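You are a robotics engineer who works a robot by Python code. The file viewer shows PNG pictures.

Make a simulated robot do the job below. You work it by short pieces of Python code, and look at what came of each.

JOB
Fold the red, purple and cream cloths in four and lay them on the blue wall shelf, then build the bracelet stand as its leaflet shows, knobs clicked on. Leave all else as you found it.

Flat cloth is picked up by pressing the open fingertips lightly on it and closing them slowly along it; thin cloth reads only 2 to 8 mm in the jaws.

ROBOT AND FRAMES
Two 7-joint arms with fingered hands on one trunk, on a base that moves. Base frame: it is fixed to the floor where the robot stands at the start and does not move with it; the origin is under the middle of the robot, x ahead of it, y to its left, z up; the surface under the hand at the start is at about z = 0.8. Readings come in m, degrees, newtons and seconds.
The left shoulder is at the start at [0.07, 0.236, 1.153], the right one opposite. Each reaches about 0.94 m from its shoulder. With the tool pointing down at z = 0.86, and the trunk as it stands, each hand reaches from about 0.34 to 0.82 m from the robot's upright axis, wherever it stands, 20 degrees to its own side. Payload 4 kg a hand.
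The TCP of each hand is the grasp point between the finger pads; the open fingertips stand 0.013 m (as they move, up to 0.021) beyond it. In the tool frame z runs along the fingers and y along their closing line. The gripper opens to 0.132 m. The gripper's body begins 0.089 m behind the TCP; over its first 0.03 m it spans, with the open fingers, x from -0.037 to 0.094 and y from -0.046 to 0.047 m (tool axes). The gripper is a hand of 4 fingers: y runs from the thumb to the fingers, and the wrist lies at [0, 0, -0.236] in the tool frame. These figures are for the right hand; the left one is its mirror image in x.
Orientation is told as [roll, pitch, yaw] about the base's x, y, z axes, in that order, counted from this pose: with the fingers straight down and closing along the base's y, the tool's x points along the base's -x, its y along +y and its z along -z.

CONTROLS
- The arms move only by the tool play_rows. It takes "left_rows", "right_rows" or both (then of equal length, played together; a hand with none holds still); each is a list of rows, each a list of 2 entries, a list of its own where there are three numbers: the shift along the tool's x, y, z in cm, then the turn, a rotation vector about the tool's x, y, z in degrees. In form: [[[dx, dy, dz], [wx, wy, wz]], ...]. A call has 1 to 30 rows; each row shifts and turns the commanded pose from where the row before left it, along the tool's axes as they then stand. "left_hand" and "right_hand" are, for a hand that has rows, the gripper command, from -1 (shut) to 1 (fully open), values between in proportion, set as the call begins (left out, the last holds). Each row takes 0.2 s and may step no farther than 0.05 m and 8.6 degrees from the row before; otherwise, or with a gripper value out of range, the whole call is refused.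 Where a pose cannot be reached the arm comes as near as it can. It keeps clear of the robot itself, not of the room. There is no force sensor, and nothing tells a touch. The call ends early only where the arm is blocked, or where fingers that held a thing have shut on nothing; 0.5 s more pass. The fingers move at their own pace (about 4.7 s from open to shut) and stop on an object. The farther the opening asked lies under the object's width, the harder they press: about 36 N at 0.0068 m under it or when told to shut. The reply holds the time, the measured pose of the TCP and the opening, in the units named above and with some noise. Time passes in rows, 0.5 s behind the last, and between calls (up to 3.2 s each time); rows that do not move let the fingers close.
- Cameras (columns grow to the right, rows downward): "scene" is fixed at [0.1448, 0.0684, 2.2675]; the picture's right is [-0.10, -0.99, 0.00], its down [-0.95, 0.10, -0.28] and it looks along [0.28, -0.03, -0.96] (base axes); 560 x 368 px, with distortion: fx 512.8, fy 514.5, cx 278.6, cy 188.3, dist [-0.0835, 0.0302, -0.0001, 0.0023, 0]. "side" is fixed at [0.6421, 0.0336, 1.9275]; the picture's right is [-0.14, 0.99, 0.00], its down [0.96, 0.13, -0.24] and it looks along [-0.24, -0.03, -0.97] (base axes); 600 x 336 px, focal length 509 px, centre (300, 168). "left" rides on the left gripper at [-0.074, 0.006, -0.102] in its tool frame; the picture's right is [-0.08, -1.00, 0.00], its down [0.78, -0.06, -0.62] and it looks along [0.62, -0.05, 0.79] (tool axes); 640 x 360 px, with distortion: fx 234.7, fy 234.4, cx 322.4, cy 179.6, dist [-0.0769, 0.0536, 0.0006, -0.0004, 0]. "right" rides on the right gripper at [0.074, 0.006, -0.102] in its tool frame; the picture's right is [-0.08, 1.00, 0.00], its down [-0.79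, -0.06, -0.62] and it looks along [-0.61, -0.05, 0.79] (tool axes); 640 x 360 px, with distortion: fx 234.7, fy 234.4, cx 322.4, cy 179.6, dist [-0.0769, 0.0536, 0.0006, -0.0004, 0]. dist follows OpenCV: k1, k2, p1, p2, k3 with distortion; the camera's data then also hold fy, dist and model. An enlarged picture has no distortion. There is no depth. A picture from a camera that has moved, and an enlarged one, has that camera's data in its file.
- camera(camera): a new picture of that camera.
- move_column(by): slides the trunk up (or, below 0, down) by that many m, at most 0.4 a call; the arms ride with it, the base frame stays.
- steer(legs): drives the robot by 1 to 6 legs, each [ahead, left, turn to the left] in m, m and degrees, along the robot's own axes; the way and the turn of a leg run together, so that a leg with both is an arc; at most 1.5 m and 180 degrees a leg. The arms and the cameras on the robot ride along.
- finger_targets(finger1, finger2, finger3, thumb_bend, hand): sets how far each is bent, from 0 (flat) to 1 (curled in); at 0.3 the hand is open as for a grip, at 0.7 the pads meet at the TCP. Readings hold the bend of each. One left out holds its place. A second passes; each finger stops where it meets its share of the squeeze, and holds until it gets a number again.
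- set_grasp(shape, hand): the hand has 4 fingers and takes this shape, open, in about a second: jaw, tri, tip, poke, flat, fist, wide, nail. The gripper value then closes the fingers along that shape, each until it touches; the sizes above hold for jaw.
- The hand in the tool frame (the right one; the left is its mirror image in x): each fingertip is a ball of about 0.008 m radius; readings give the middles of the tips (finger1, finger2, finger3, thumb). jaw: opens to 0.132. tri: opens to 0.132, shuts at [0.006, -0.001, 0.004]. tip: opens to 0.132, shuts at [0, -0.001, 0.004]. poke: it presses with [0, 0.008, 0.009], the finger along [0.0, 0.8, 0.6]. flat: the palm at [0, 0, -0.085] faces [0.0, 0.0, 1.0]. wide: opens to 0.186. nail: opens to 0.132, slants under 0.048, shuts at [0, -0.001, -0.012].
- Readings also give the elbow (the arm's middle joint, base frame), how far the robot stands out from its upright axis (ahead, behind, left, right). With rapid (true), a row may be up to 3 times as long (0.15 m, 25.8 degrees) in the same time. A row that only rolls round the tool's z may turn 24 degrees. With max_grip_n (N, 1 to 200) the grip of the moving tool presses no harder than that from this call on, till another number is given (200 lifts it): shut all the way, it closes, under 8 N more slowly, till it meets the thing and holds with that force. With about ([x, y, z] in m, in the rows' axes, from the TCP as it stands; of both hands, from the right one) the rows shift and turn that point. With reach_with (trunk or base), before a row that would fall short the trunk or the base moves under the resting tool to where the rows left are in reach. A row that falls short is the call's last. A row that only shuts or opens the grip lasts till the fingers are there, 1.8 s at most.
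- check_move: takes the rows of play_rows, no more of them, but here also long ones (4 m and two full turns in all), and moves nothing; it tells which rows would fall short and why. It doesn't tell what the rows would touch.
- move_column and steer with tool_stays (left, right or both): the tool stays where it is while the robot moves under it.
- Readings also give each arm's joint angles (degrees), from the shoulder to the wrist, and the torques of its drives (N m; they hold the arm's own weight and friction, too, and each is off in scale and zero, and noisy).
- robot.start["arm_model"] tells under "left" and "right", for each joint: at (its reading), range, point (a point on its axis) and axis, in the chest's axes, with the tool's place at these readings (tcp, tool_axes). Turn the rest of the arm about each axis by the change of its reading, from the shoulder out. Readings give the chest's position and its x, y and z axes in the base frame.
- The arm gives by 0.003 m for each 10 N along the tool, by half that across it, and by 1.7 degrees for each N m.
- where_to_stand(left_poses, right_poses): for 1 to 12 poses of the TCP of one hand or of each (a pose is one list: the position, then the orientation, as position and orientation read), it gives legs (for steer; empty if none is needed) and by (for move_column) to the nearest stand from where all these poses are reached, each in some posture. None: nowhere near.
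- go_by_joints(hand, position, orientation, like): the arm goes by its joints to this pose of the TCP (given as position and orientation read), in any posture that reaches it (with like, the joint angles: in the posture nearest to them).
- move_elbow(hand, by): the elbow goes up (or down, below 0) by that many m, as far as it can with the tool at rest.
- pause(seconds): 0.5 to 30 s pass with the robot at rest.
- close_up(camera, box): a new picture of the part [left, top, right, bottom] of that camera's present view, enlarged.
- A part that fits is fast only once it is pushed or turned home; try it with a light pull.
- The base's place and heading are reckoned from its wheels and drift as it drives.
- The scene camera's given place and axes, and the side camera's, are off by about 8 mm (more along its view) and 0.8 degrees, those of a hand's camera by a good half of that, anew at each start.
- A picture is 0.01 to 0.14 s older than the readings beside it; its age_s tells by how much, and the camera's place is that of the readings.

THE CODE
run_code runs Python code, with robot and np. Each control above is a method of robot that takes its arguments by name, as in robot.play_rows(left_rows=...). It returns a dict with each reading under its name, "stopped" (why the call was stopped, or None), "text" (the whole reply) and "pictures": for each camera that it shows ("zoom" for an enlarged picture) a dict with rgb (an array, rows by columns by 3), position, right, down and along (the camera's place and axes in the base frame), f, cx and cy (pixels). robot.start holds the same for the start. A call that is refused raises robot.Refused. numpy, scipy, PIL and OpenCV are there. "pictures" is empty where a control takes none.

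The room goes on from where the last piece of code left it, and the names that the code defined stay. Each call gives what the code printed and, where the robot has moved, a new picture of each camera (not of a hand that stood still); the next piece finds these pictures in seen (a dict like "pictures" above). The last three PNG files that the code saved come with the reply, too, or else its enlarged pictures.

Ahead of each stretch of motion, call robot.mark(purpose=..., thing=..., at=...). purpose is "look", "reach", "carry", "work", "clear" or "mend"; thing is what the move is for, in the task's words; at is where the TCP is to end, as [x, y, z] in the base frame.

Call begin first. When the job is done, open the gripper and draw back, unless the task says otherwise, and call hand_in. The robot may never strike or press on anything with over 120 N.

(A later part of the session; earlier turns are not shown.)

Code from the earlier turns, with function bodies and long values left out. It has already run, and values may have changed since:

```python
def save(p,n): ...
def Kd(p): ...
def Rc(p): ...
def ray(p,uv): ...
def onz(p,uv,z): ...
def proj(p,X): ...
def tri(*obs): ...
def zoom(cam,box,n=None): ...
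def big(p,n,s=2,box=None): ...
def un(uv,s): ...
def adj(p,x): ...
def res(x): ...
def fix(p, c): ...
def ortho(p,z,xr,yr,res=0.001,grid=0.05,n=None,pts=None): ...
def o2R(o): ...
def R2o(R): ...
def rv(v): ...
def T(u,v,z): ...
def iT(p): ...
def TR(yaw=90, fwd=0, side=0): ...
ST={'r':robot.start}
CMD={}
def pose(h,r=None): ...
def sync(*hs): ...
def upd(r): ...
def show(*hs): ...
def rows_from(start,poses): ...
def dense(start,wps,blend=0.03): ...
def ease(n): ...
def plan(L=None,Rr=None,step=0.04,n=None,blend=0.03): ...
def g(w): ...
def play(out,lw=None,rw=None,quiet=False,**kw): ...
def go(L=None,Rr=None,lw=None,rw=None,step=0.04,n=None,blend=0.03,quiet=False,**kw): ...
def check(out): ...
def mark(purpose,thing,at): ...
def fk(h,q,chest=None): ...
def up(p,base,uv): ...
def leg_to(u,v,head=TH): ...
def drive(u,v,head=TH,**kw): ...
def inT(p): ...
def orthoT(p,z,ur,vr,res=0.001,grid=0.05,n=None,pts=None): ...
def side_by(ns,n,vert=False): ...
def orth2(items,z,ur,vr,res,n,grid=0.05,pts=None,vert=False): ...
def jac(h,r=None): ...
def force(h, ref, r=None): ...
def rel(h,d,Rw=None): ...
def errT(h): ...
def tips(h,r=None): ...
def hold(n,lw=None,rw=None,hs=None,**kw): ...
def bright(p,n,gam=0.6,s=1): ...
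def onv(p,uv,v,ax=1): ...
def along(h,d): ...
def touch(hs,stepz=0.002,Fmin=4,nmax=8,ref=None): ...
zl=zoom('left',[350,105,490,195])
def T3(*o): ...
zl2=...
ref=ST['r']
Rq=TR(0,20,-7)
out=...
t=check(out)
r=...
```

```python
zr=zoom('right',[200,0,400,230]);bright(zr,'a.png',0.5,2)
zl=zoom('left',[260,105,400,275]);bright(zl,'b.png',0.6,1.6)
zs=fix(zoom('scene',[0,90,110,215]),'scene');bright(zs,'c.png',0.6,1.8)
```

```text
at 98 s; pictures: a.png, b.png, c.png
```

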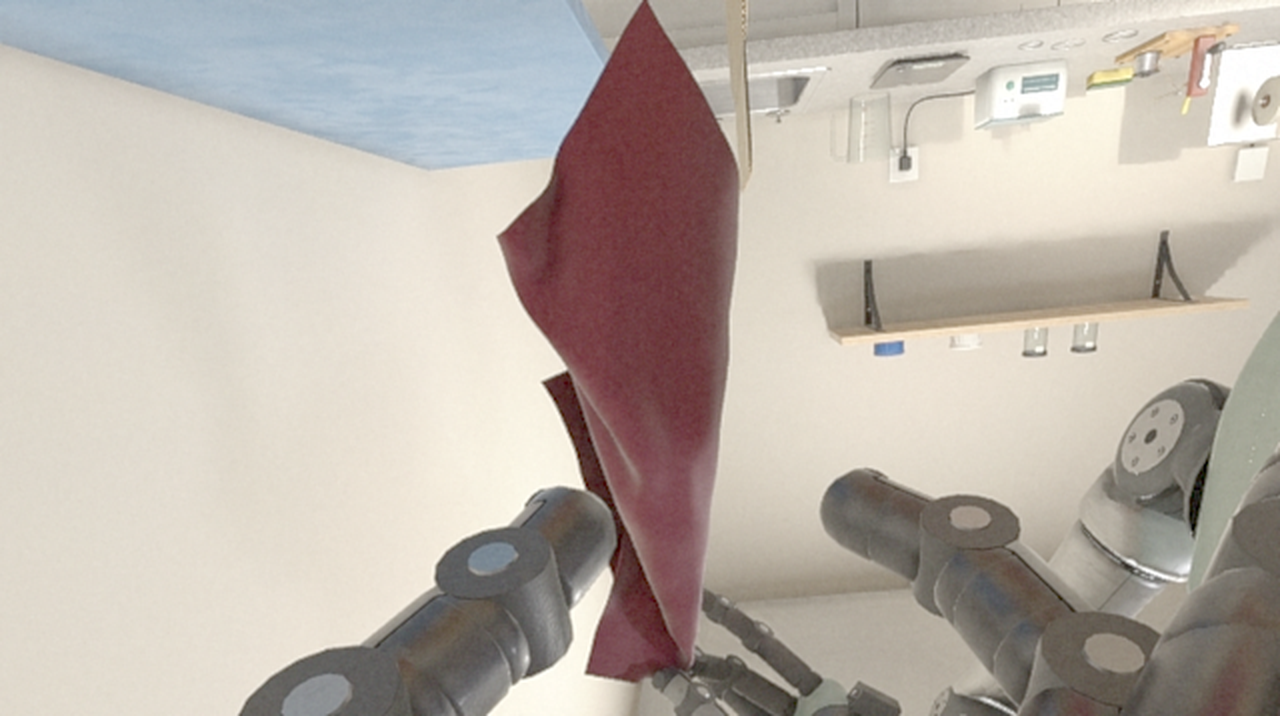

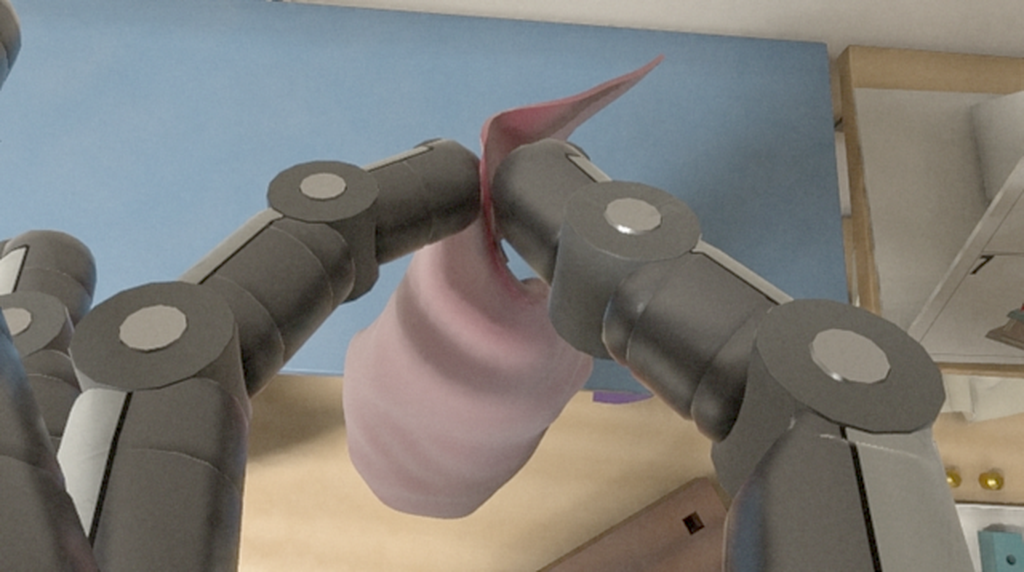

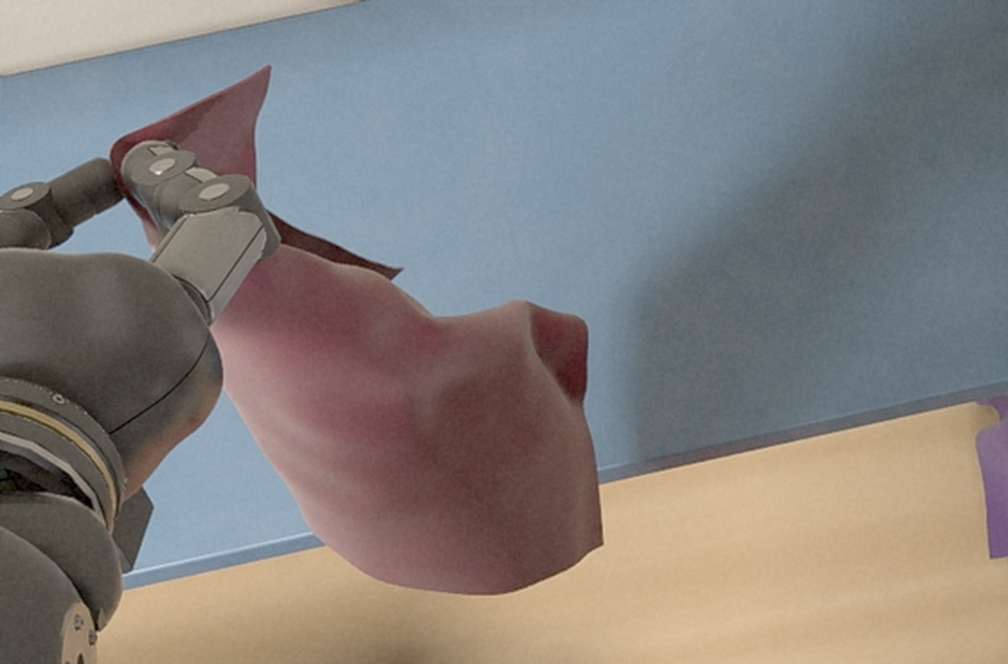

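```python
NR=T3((zr,un((586,674),2)),(zl,un((662,56),1.6)));T3((zr,un((586,674),2)),(zs,un((270,66),1.8)));T3((zl,un((662,56),1.6)),(zs,un((270,66),1.8)))
T3((zr,un((541,382),2)),(zs,un((403,269),1.8)))
T3((zr,un((498,236),2)),(zs,un((585,320),1.8)))
T3((zr,un((645,0),2)),(zs,un((603,545),1.8)))
print('bend',T3((zl,un((484,128),1.6)),(zs,un((113,148),1.8))))
print(tips('left'))
# where the cameras see the left thumb tip
tp=T(*tips('left')[3]);print(proj(zr,tp)*2,proj(zs,tp)*1.8,proj(zl,tp)*1.6)
```

```text
[0.647  0.3536 1.4644] [0.0013, 0.0013]
[0.6451 0.3601 1.4656] [0.0027, 0.0027]
[0.6377 0.3568 1.4774] [0.0022, 0.0022]
[0.6466 0.3809 1.3044] [0.0046, 0.0046]
[0.6409 0.3333 1.2381] [0.0051, 0.0051]
[0.5737 0.3633 1.1561] [0.0054, 0.0054]
[0.6011 0.3924 1.5122] [0.0039, 0.0039]
bend [0.6011 0.3924 1.5122]
[[0.6147 0.4675 1.5067]
 [0.6031 0.3978 1.4867]
 [0.5883 0.4673 1.4689]
 [0.6022 0.3812 1.4882]]
[671.0486 680.3095] [185.2683 157.2667] [537.0414 212.4113]
at 98 s; pictures: none, as the robot has not moved
```

```python
sync()
def yawed(R,a): return rv([0,0,a])@R
RL=yawed(TR(0,55,0),-50)
out=plan([(T(0.55,0.39,1.49),RL)],[(T(0.555,0.20,1.44),TR(90,0,72)),(T(0.553,0.285,1.485),TR(90,0,70))],step=0.03,blend=0.04)
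t=check(out)
if t.startswith('every row'):
    r=play(out,rw=0.034)
    r=upd(robot.pause(seconds=1.0))
    zr=zoom('right',[180,0,460,260]);bright(zr,'a.png',0.5,1.8)
    zl=zoom('left',[270,80,450,220]);bright(zl,'b.png',0.6,1.6)
    zs=fix(zoom('scene',[0,120,130,240]),'scene');bright(zs,'c.png',0.6,1.8)
```

```text
every row is in reach
left fingertips at the last pose, as now bent (base frame): [[0.564, 0.5, 1.507], [0.508, 0.457, 1.487], [0.545, 0.518, 1.469], [0.495, 0.445, 1.487]]
right fingertips at the last pose, as now bent (base frame): [[0.416, 0.319, 1.466], [0.485, 0.351, 1.483], [0.412, 0.332, 1.51], [0.542, 0.356, 1.483]]
left t=101.6 uvz [0.5508 0.3907 1.4894] err mm [ 0.8  0.7 -0.6] deg [ 0.1 -0.2 -0.2] w 0.0 q [143.6, 52.3, -100.9, 133.4, -45.0, 8.3, -129.7] elb [0.2968 0.8571 1.6311]
right t=101.6 uvz [0.5523 0.2847 1.4846] err mm [-0.7 -0.3 -0.4] deg [ 0.2 -0.1  0.2] w 0.034 q [122.3, 67.3, -103.5, 116.6, -19.7, 46.5, 5.4] elb [ 0.2904 -0.1787  1.524 ]
at 103 s; pictures: scene, right, left, side, a.png, b.png, c.png
```

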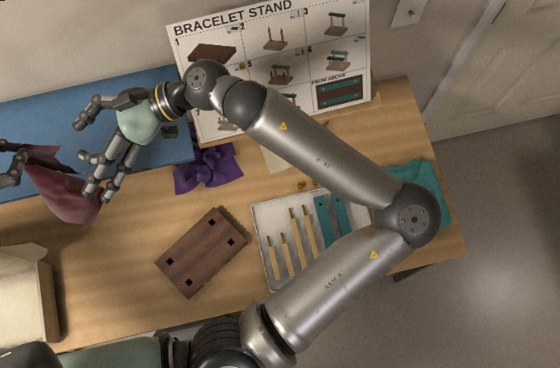

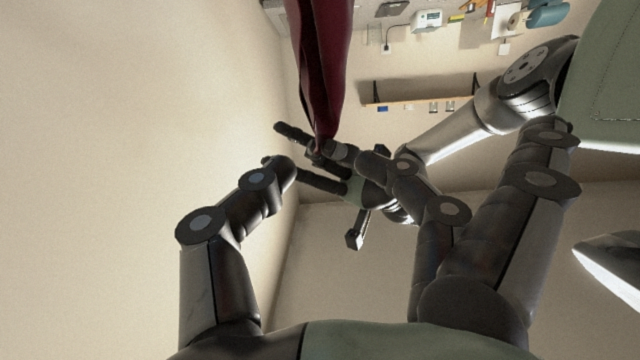

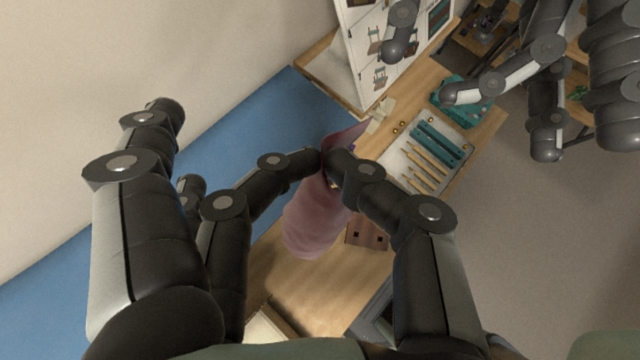

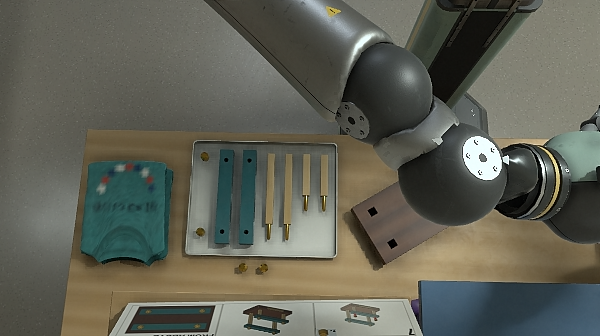

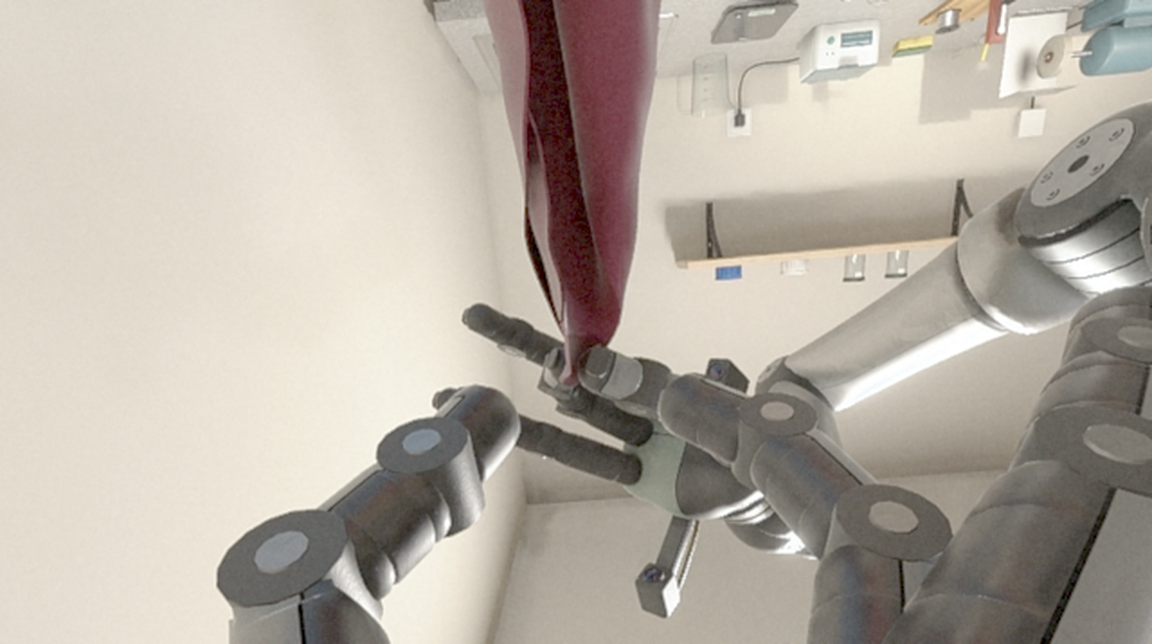

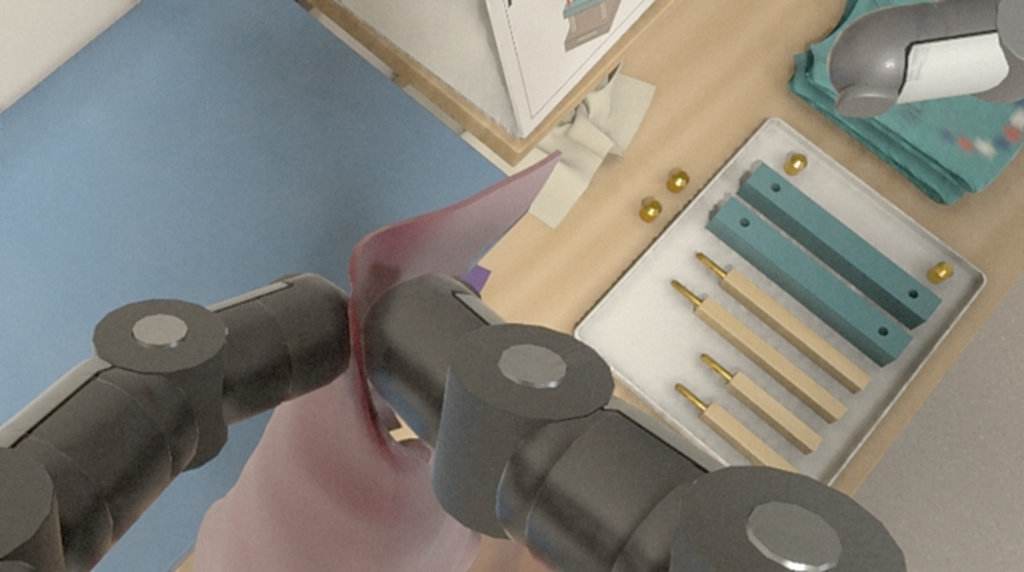

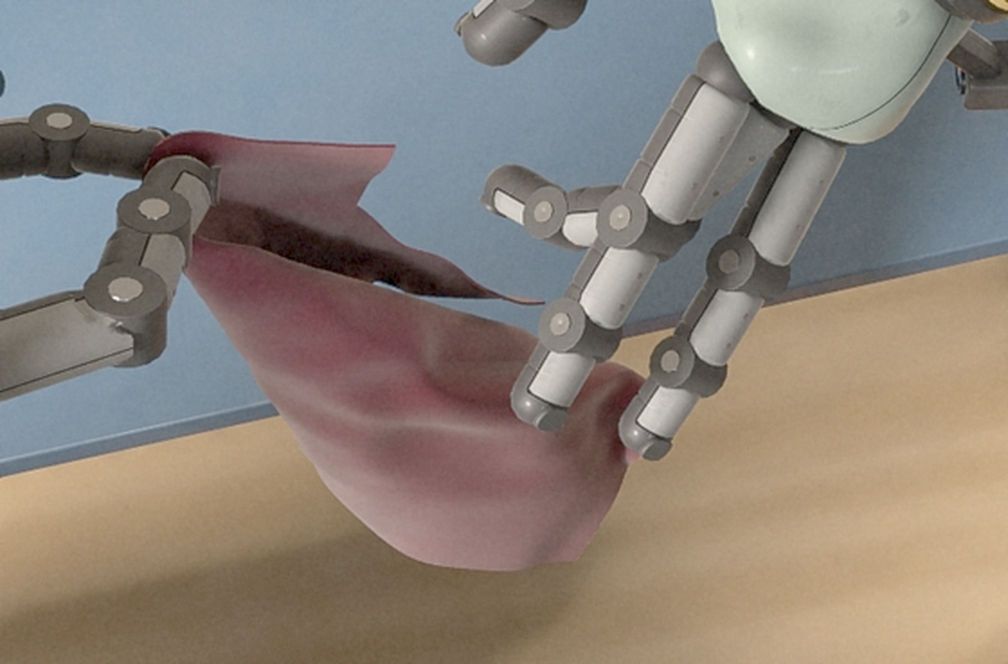

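```python
tr=tips('right');tl=tips('left');print(tr)
print('scene pred',proj(zs,T(*tr[3]))*1.8,proj(zs,T(*tr[1]))*1.8,proj(zs,T(*tl[3]))*1.8)
print('left pred',proj(zl,T(*tr[1]))*1.6)
print('right pred',proj(zr,T(*tl[3]))*1.8)
T3((zl,un((560,153),1.6)),(zs,un((396,146),1.8)))
T3((zl,un((560,153),1.6)),(zr,un((527,115),1.8)))
T3((zl,un((560,153),1.6)),(zr,un((527,220),1.8)))
T3((zs,un((396,146),1.8)),(zr,un((527,115),1.8)))
T3((zs,un((396,146),1.8)),(zr,un((527,220),1.8)))
bright(zoom('right',[280,20,360,170]),'a.png',0.45,1.8)
```

```text
[[0.449  0.2646 1.4666]
 [0.5272 0.2893 1.4827]
 [0.4494 0.2809 1.5105]
 [0.5779 0.2885 1.4836]]
scene pred [512.6611  10.7729] [531.1458 162.8499] [206.2456 164.9337]
left pred [870.2153  64.19  ]
right pred [602.0162 361.0644]
[0.5527 0.3324 1.47  ] [0.0039, 0.0039]
[0.5628 0.2976 1.4209] [0.0035, 0.0035]
[0.5626 0.3097 1.4396] [0.0, 0.0]
[0.5703 0.3527 1.411 ] [0.0066, 0.0066]
[0.5657 0.3447 1.4369] [0.0008, 0.0008]
at 103 s; pictures: a.png
```

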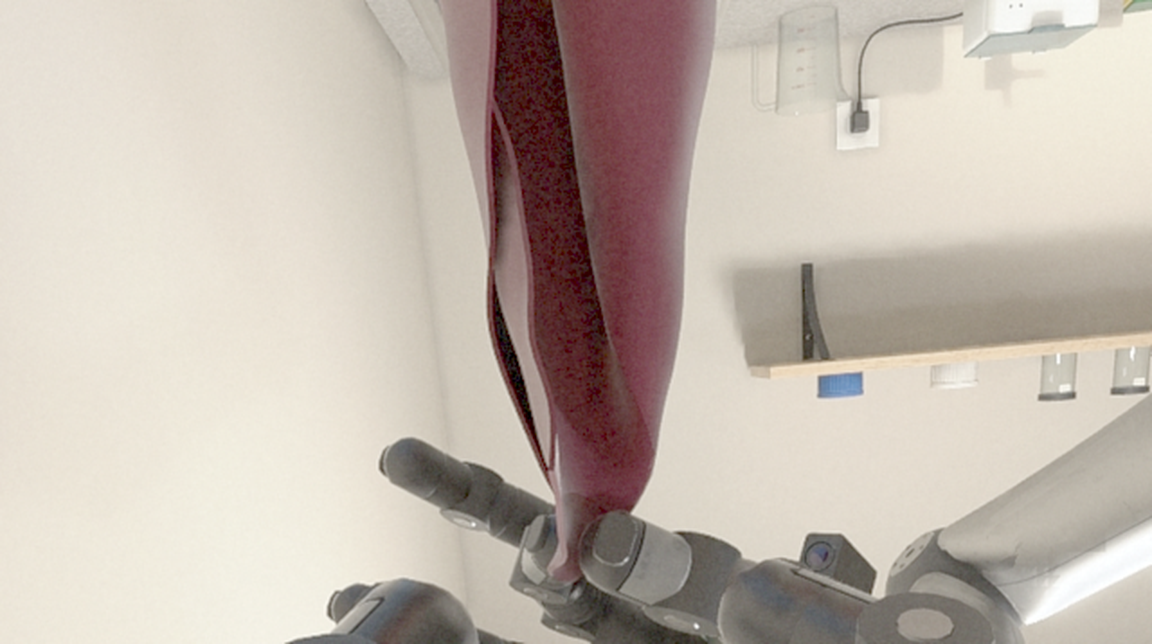

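```python
zr2=zoom('right',[280,20,360,170])
C=T3((zl,un((560,153),1.6)),(zr2,un((550,470),1.8)))
sync()
tgt=C+np.array([0.0,0.017,-0.004])-np.array([0,0.0045,-0.0016])
out=plan(None,[(T(*tgt),TR(90,0,70))],step=0.018)
t=check(out)
if t.startswith('every row'):
    r=play(out);print(tips('right'))
    bright(zoom('left',[270,80,450,220]),'b.png',0.6,1.6);bright(zoom('right',[240,60,420,220]),'a.png',0.5,1.6)
```

```text
[0.5575 0.3276 1.4659] [0.0002, 0.0002]
every row is in reach
right fingertips at the last pose, as now bent (base frame): [[0.412, 0.374, 1.446], [0.486, 0.407, 1.461], [0.41, 0.389, 1.489], [0.537, 0.412, 1.462]]
right t=104.5 uvz [0.5572 0.3408 1.4628] err mm [-0.3  0.8 -0.7] deg [-0.4 -0.1  0.3] w 0.034 q [118.0, 60.3, -102.3, 117.8, -17.1, 38.3, 6.7] elb [ 0.3274 -0.1562  1.531 ]
[[0.4539 0.3204 1.4453]
 [0.5321 0.3455 1.4608]
 [0.4544 0.3372 1.4889]
 [0.5828 0.3449 1.4616]]
at 105 s; pictures: scene, right, side, b.png, a.png
```

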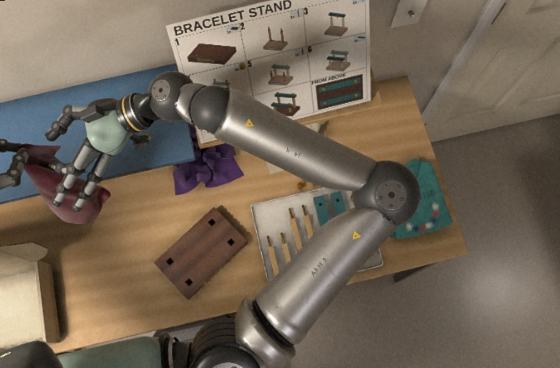

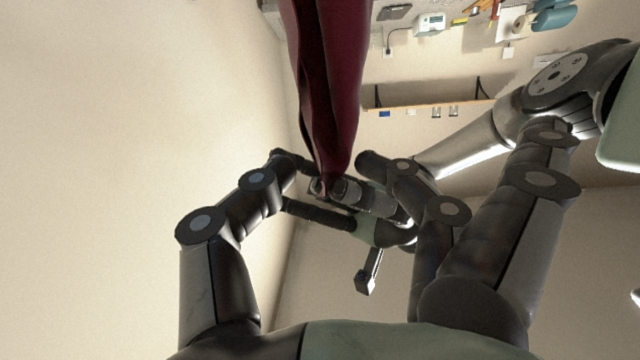

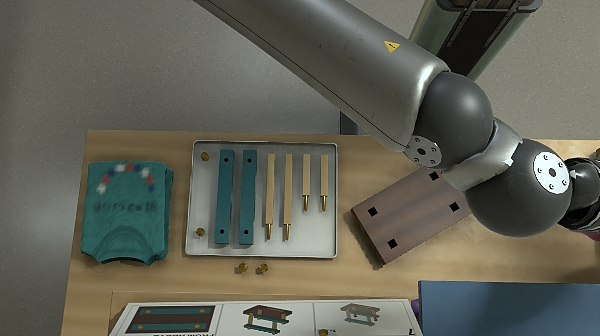

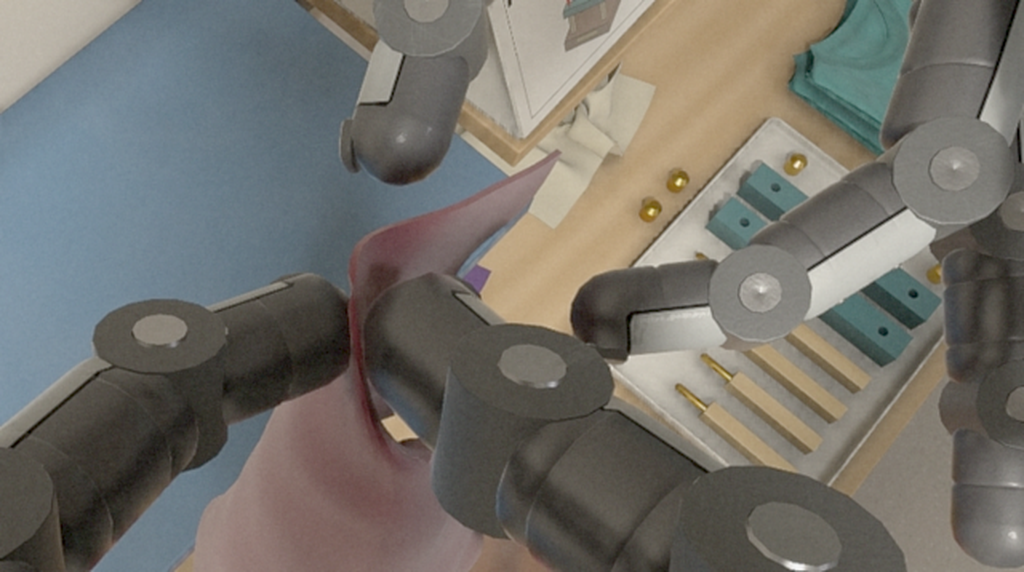

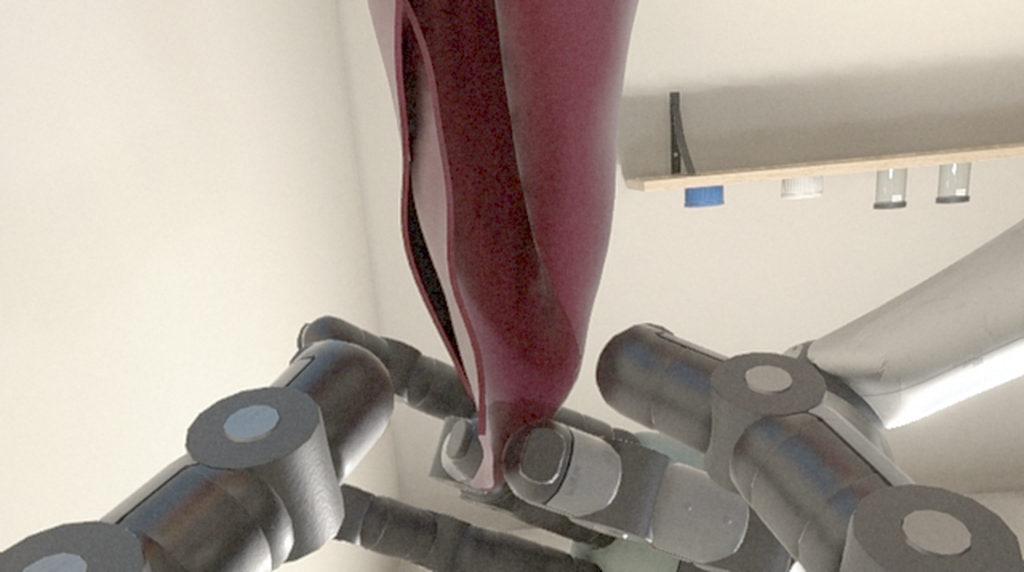

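```python
r=hold(7,rw=0.0);print(r['right_bend'],tips('right'))
bright(zoom('left',[270,80,450,220]),'b.png',0.6,1.6);bright(zoom('right',[240,60,420,220]),'a.png',0.5,1.6)
```

```text
right t=108.3 uvz [0.5573 0.3405 1.4628] err mm [-0.3  0.4 -0.7] deg [-0.4 -0.   0.3] w 0.0 q [118.1, 60.4, -102.3, 117.8, -17.1, 38.3, 6.7] elb [ 0.3273 -0.1573  1.531 ]
[0.26, 0.69, 0.26, 0.7] [[0.4786 0.3351 1.4404]
 [0.5478 0.347  1.4606]
 [0.4794 0.3519 1.4828]
 [0.5639 0.3455 1.4605]]
at 108 s; pictures: scene, right, side, b.png, a.png
```

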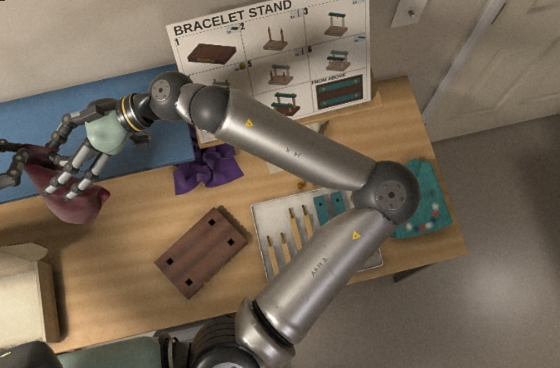

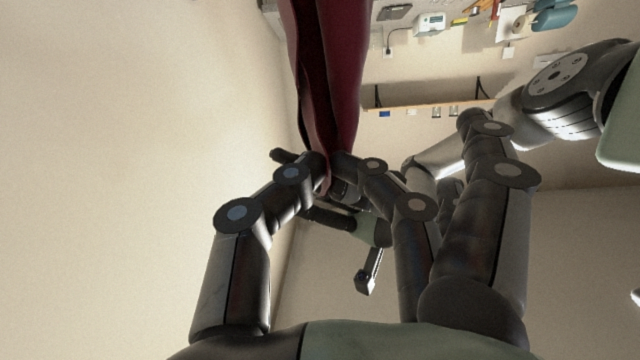

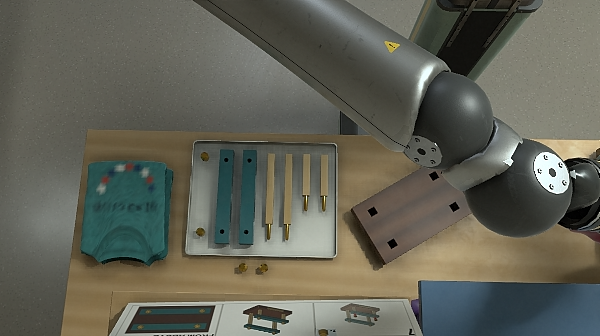

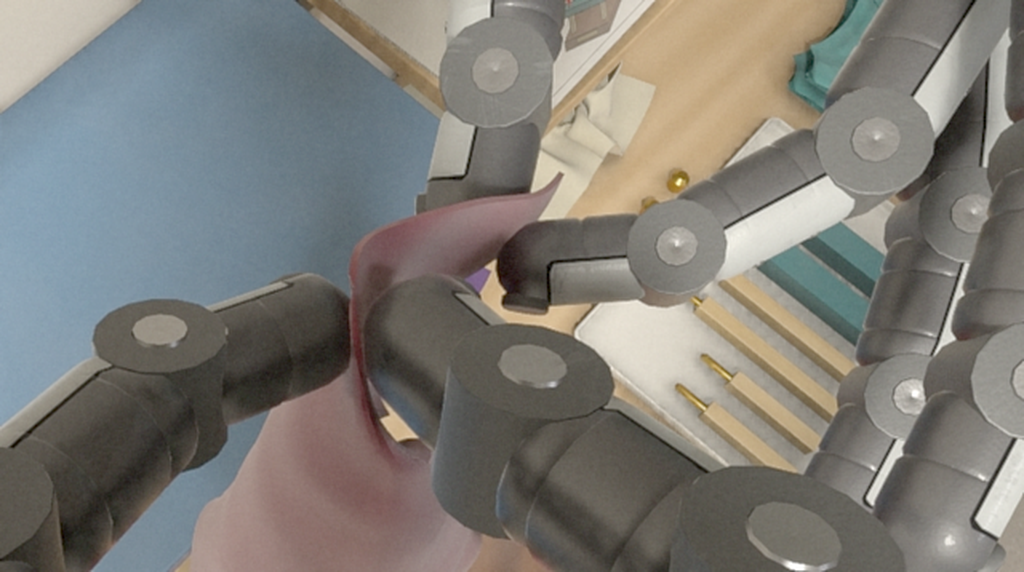

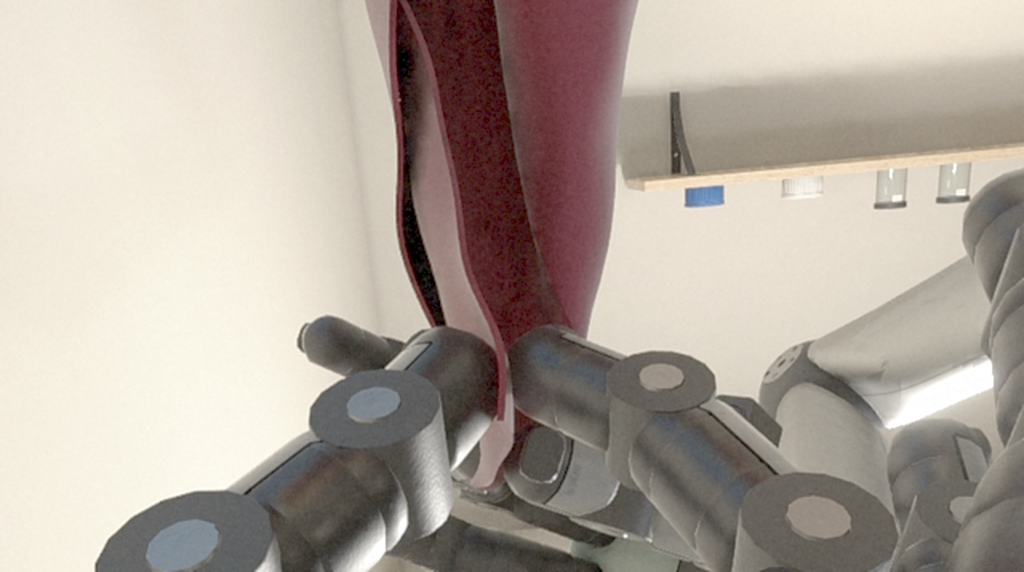

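```python
r=hold(4,lw=0.034,quiet=True)
sync('left')
out=plan([along('left',[0,0,-0.06]),(T(0.50,0.47,1.45),TR(-70,15,-65)),(T(0.51,0.42,1.33),TR(-90,0,-80))],[(T(0.555,0.335,1.47),TR(90,0,68)),(T(0.52,0.25,1.56),TR(90,0,50))],step=0.03,blend=0.03)
t=check(out)
```

```text
left hand would fall short: row 11, 12, 13, 14 (row 11: joint 7 at its end (1 is at the shoulder); short by 0.022 m and 5.0 degrees; another posture of the arm reaches the last pose; with reach_with the robot looks for a place from which the rows are in reach)
left fingertips at the last pose, as now bent (base frame): [[0.556, 0.498, 1.355], [0.481, 0.476, 1.329], [0.555, 0.506, 1.31], [0.429, 0.471, 1.33]]
right fingertips at the last pose, as now bent (base frame): [[0.411, 0.29, 1.54], [0.476, 0.316, 1.555], [0.406, 0.32, 1.575], [0.492, 0.316, 1.557]]
at 110 s; pictures: scene, left, side
```

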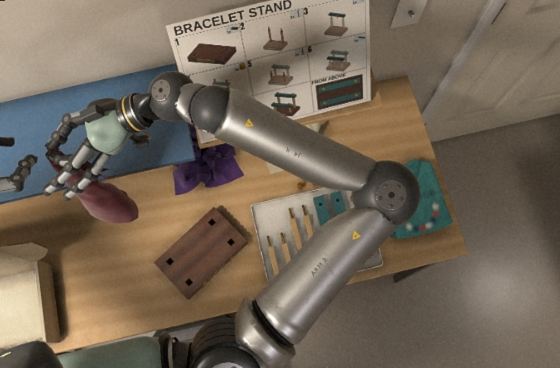

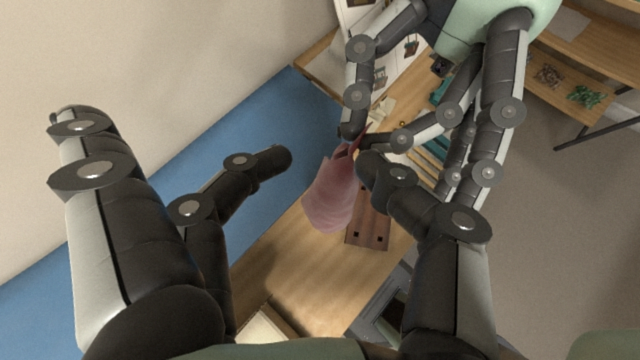

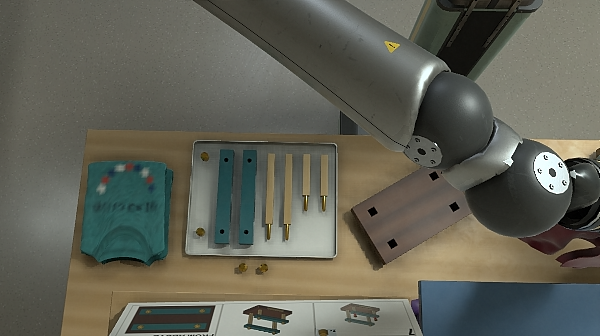

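```python
out=plan([along('left',[0,0,-0.05]),(T(0.51,0.46,1.46),TR(10,15,-62)),(T(0.51,0.42,1.345),TR(90,0,-80))],[(T(0.555,0.335,1.47),TR(90,0,68)),(T(0.52,0.25,1.57),TR(90,0,50))],step=0.045,blend=0.03)
t=check(out);print(len(out['left']))
if t.startswith('every row'):
    r=play(out);r=upd(robot.pause(seconds=1.0))
    zl=zoom('left',[160,0,480,260]);bright(zl,'a.png',0.5,1.8)
    zs=fix(zoom('scene',[60,100,200,240]),'scene');bright(zs,'b.png',0.6,1.8)
    zd=fix(zoom('side',[420,170,600,320]),'side');bright(zd,'c.png',0.6,1.8)
```

```text
every row is in reach
left fingertips at the last pose, as now bent (base frame): [[0.352, 0.481, 1.324], [0.431, 0.47, 1.344], [0.353, 0.473, 1.37], [0.482, 0.478, 1.345]]
right fingertips at the last pose, as now bent (base frame): [[0.411, 0.291, 1.55], [0.476, 0.316, 1.565], [0.406, 0.32, 1.585], [0.492, 0.316, 1.567]]
25
left t=120.2 uvz [0.51   0.4185 1.345 ] err mm [-0.  -1.5  0. ] deg [-0.4  0.1 -0.2] w 0.0351 q [100.7, 72.6, -110.8, 128.3, -4.1, 33.8, -11.5] elb [0.2828 0.9244 1.4581]
right t=120.2 uvz [0.5206 0.2507 1.5701] err mm [0.6 0.7 0.1] deg [-0.   0.3  0.2] w 0.0 q [145.5, 56.8, -104.1, 105.3, -49.4, 62.1, 1.2] elb [ 0.2772 -0.1439  1.618 ]
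at 122 s; pictures: scene, right, left, side, a.png, b.png, c.png
```

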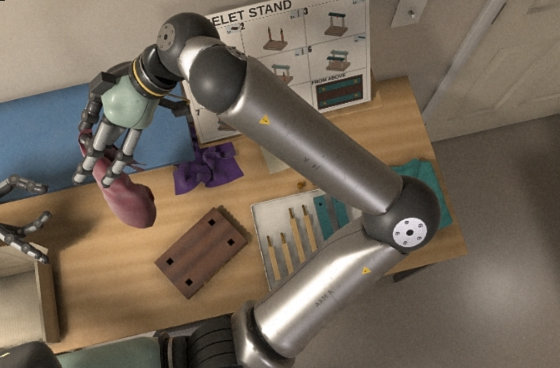

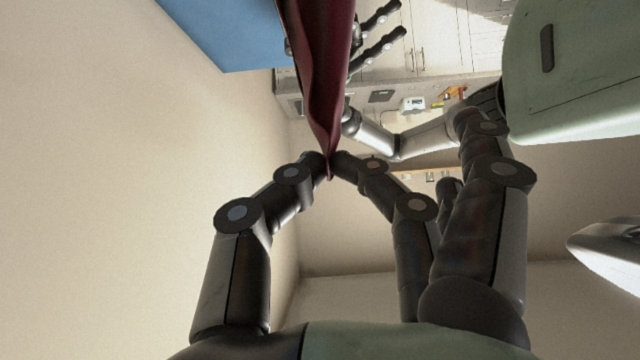

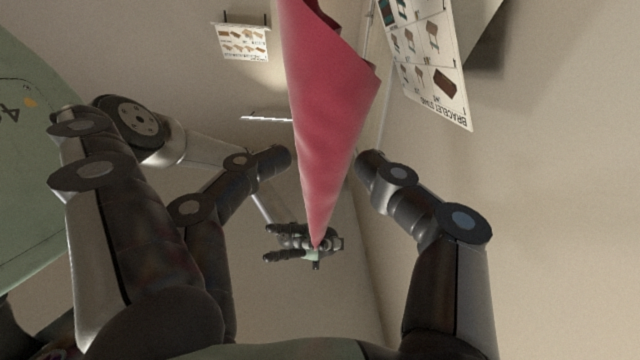

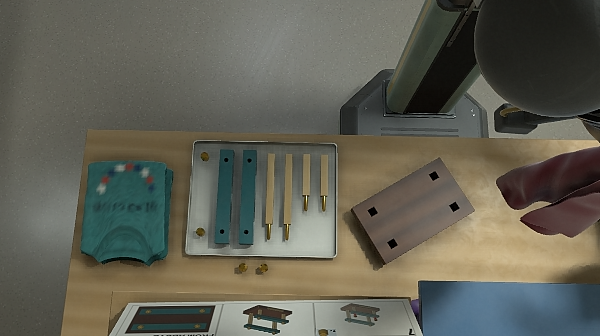

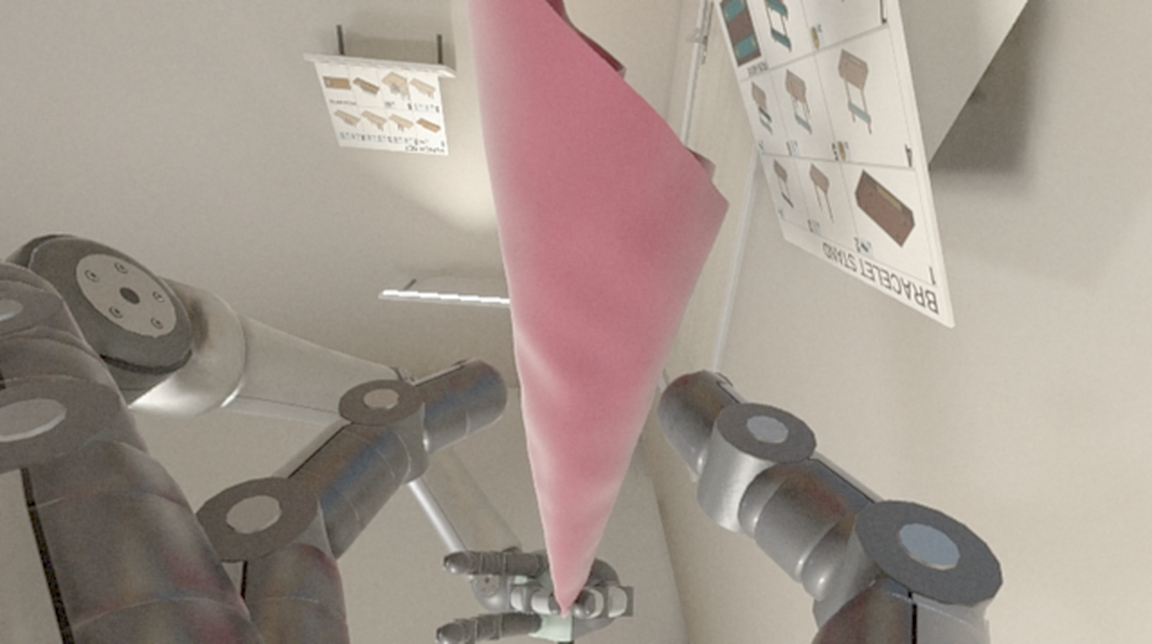

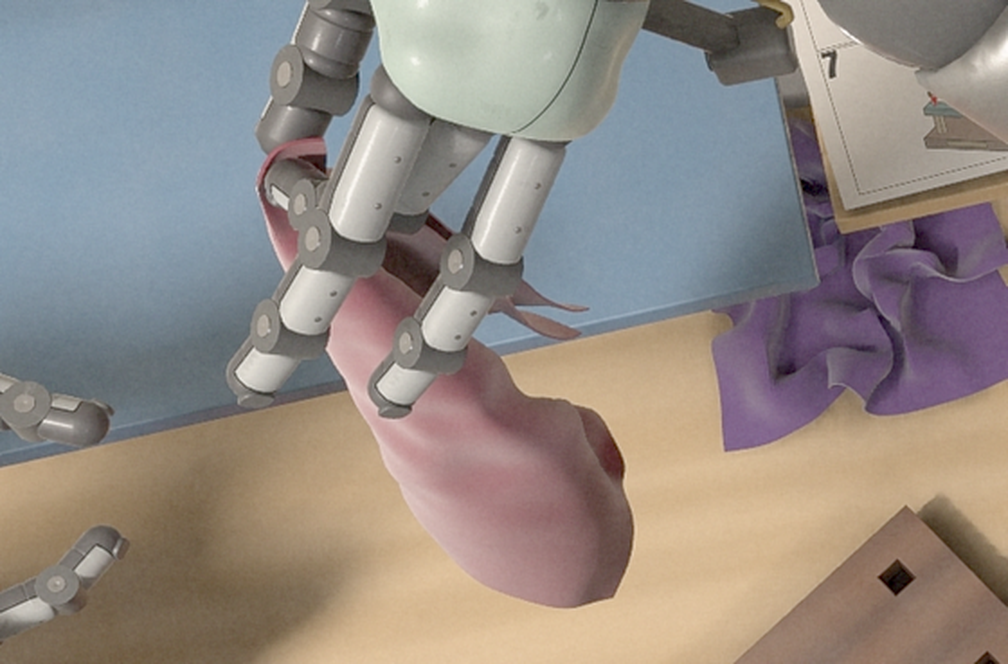

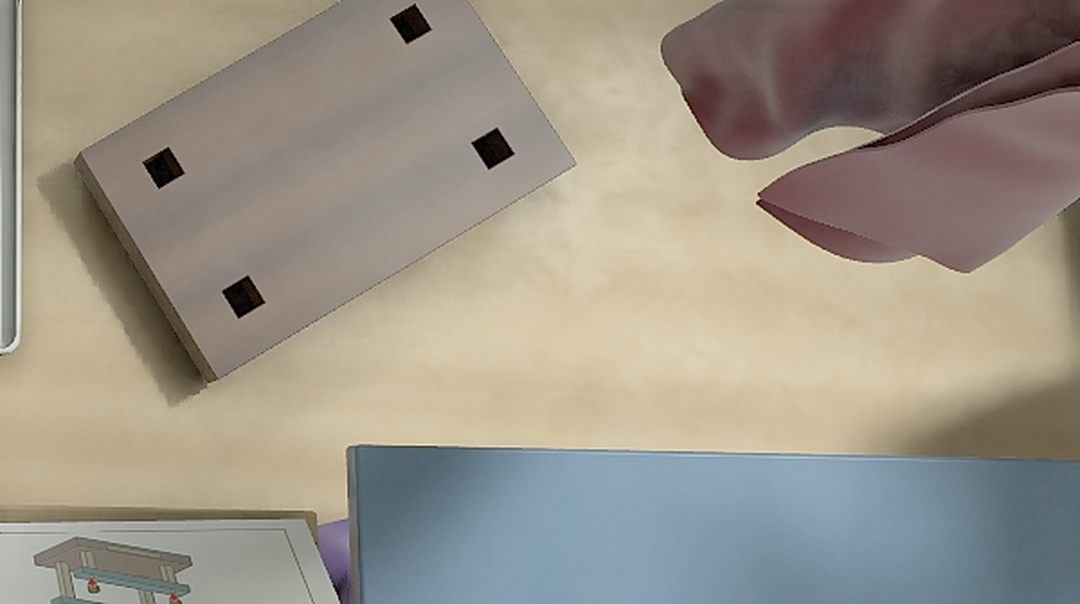

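```python
sync()
out=plan(None,[(T(0.525,0.245,1.565),TR(90,22,25)),(T(0.53,0.24,1.56),TR(90,45,-5))],step=0.04,blend=0.03)
t=check(out)
if t.startswith('every row'):
    r=play(out);r=upd(robot.pause(seconds=1.0))
    zl=zoom('left',[160,0,480,260]);bright(zl,'a.png',0.5,1.8)
    zs=fix(zoom('scene',[60,100,200,240]),'scene');bright(zs,'b.png',0.6,1.8)
    zd=fix(zoom('side',[420,170,600,320]),'side');bright(zd,'c.png',0.6,1.8)
```

```text
every row is in reach
right fingertips at the last pose, as now bent (base frame): [[0.449, 0.269, 1.505], [0.495, 0.301, 1.549], [0.443, 0.314, 1.501], [0.505, 0.304, 1.562]]
right t=125.8 uvz [0.5297 0.2398 1.5603] err mm [-0.3 -0.2  0.3] deg [ 0.  -0.2  0.1] w 0.0 q [169.9, 29.9, -105.9, 123.3, -78.9, 25.9, -2.7] elb [ 0.2138 -0.0161  1.7539]
at 128 s; pictures: scene, right, side, a.png, b.png, c.png
```

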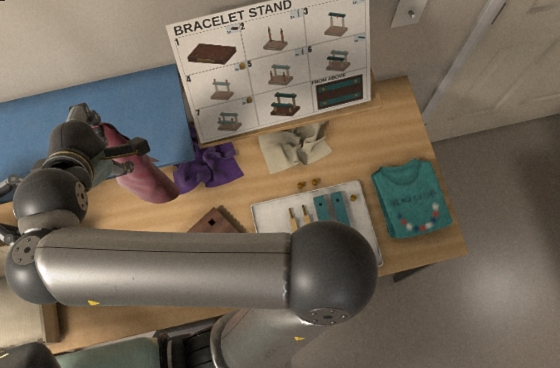

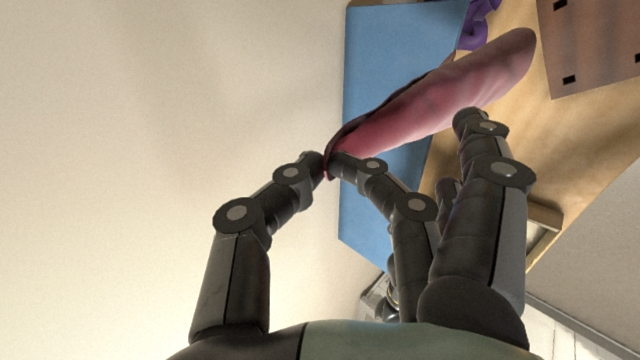

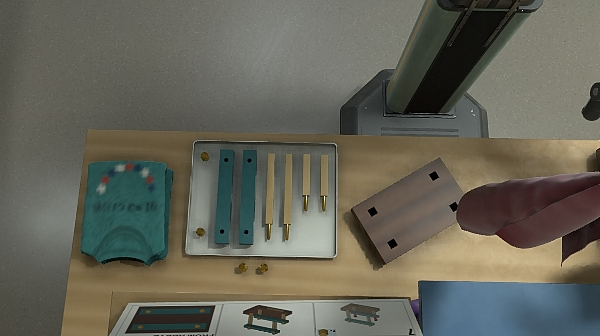

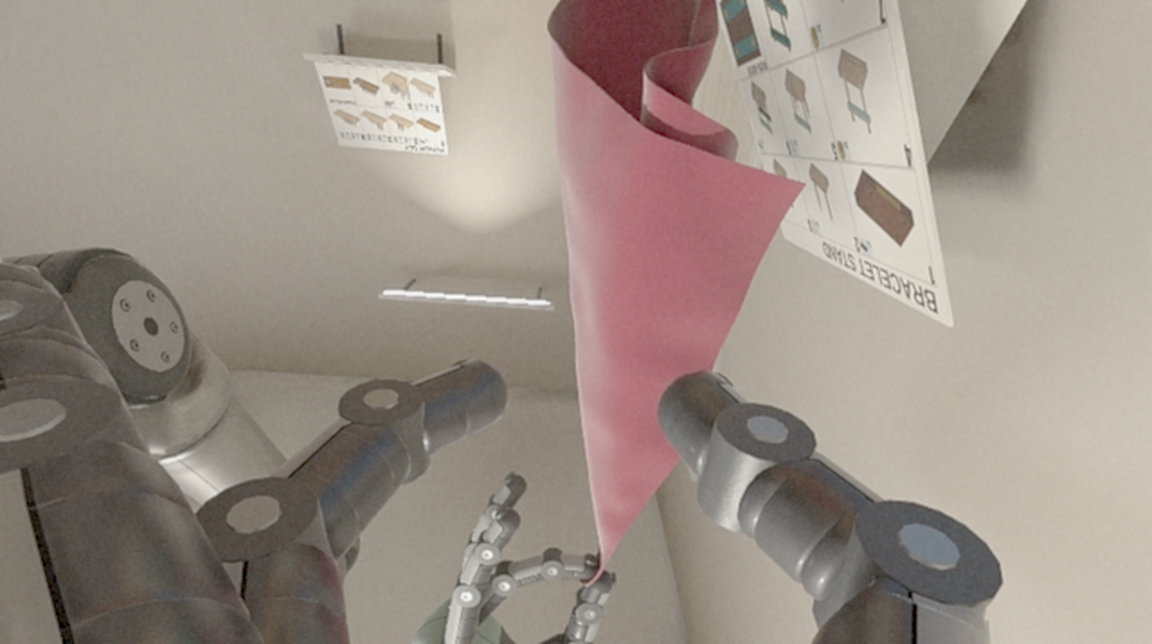

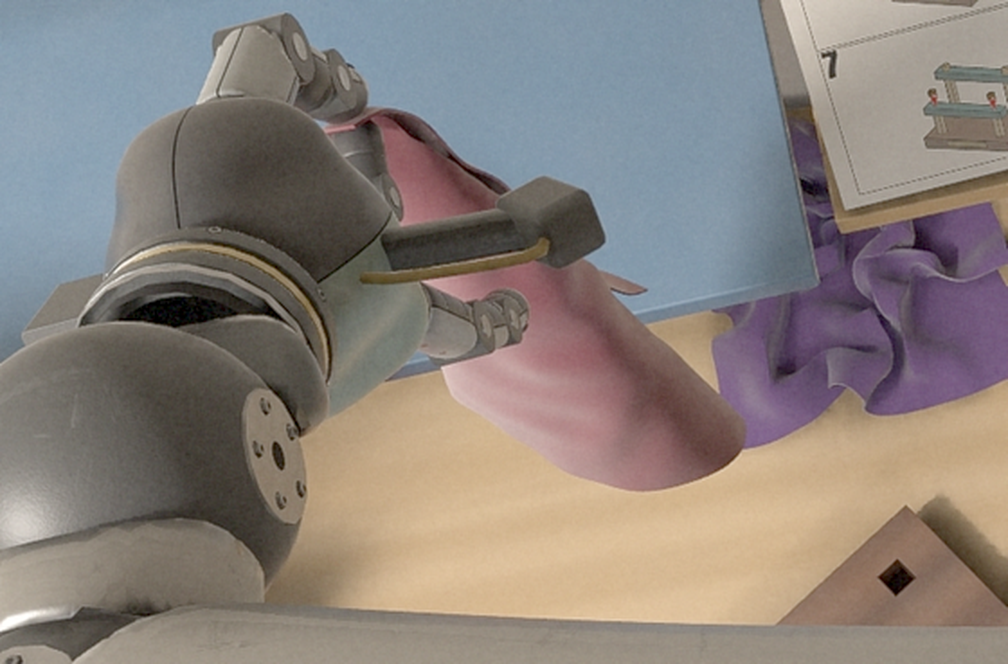

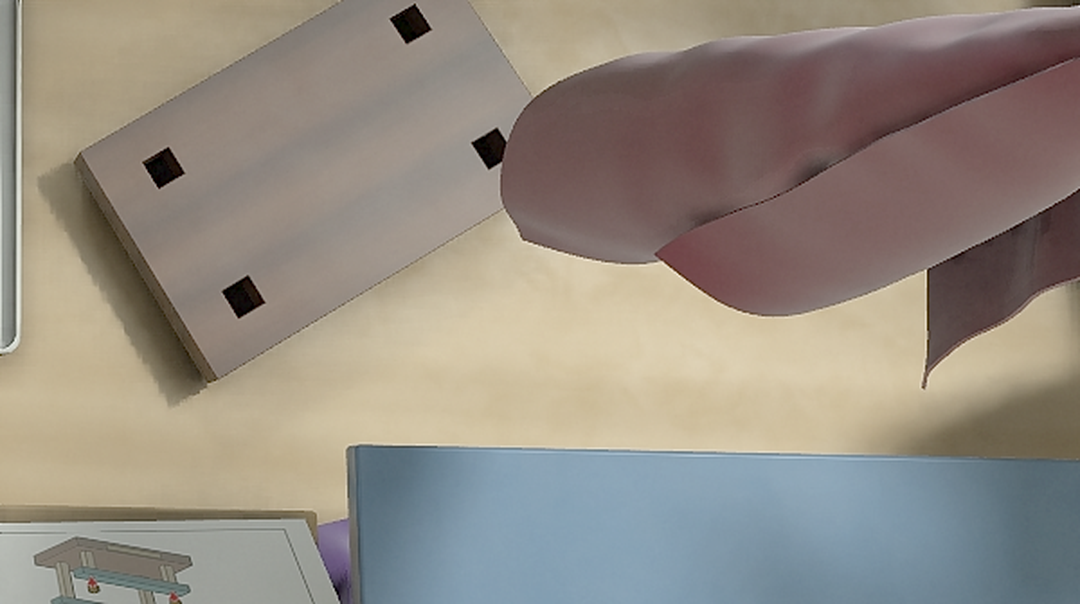

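```python
C=T3((zl,un((805,184),1.8)),(zd,un((924,388),1.8)))
T3((zl,un((640,120),1.8)),(zd,un((928,270),1.8)))
sync()
out=plan(None,[(T(0.50,0.22,1.57),yawed(CMD['right'][1],88))],step=0.035)
t=check(out)
if t.startswith('every row'):
    r=play(out);r=upd(robot.pause(seconds=1.5))
    zl=zoom('left',[160,0,480,260]);bright(zl,'a.png',0.5,1.8)
    zs=fix(zoom('scene',[40,130,180,270]),'scene');bright(zs,'b.png',0.6,1.8)
    zd=fix(zoom('side',[420,130,600,280]),'side');bright(zd,'c.png',0.6,1.8)
```

```text
[0.6014 0.2753 1.2982] [0.0006, 0.0006]
[0.546  0.2889 1.28  ] [0.0177, 0.0177]
every row is in reach
right fingertips at the last pose, as now bent (base frame): [[0.502, 0.23, 1.515], [0.471, 0.277, 1.56], [0.456, 0.226, 1.51], [0.469, 0.288, 1.572]]
right t=132.0 uvz [0.4998 0.2192 1.5701] err mm [-0.2 -0.8  0.1] deg [ 0.2  0.  -0.4] w 0.0 q [146.2, 60.3, -96.1, 108.5, -64.9, 58.4, -96.9] elb [ 0.2628 -0.1562  1.6081]
at 134 s; pictures: scene, right, side, a.png, b.png, c.png
```

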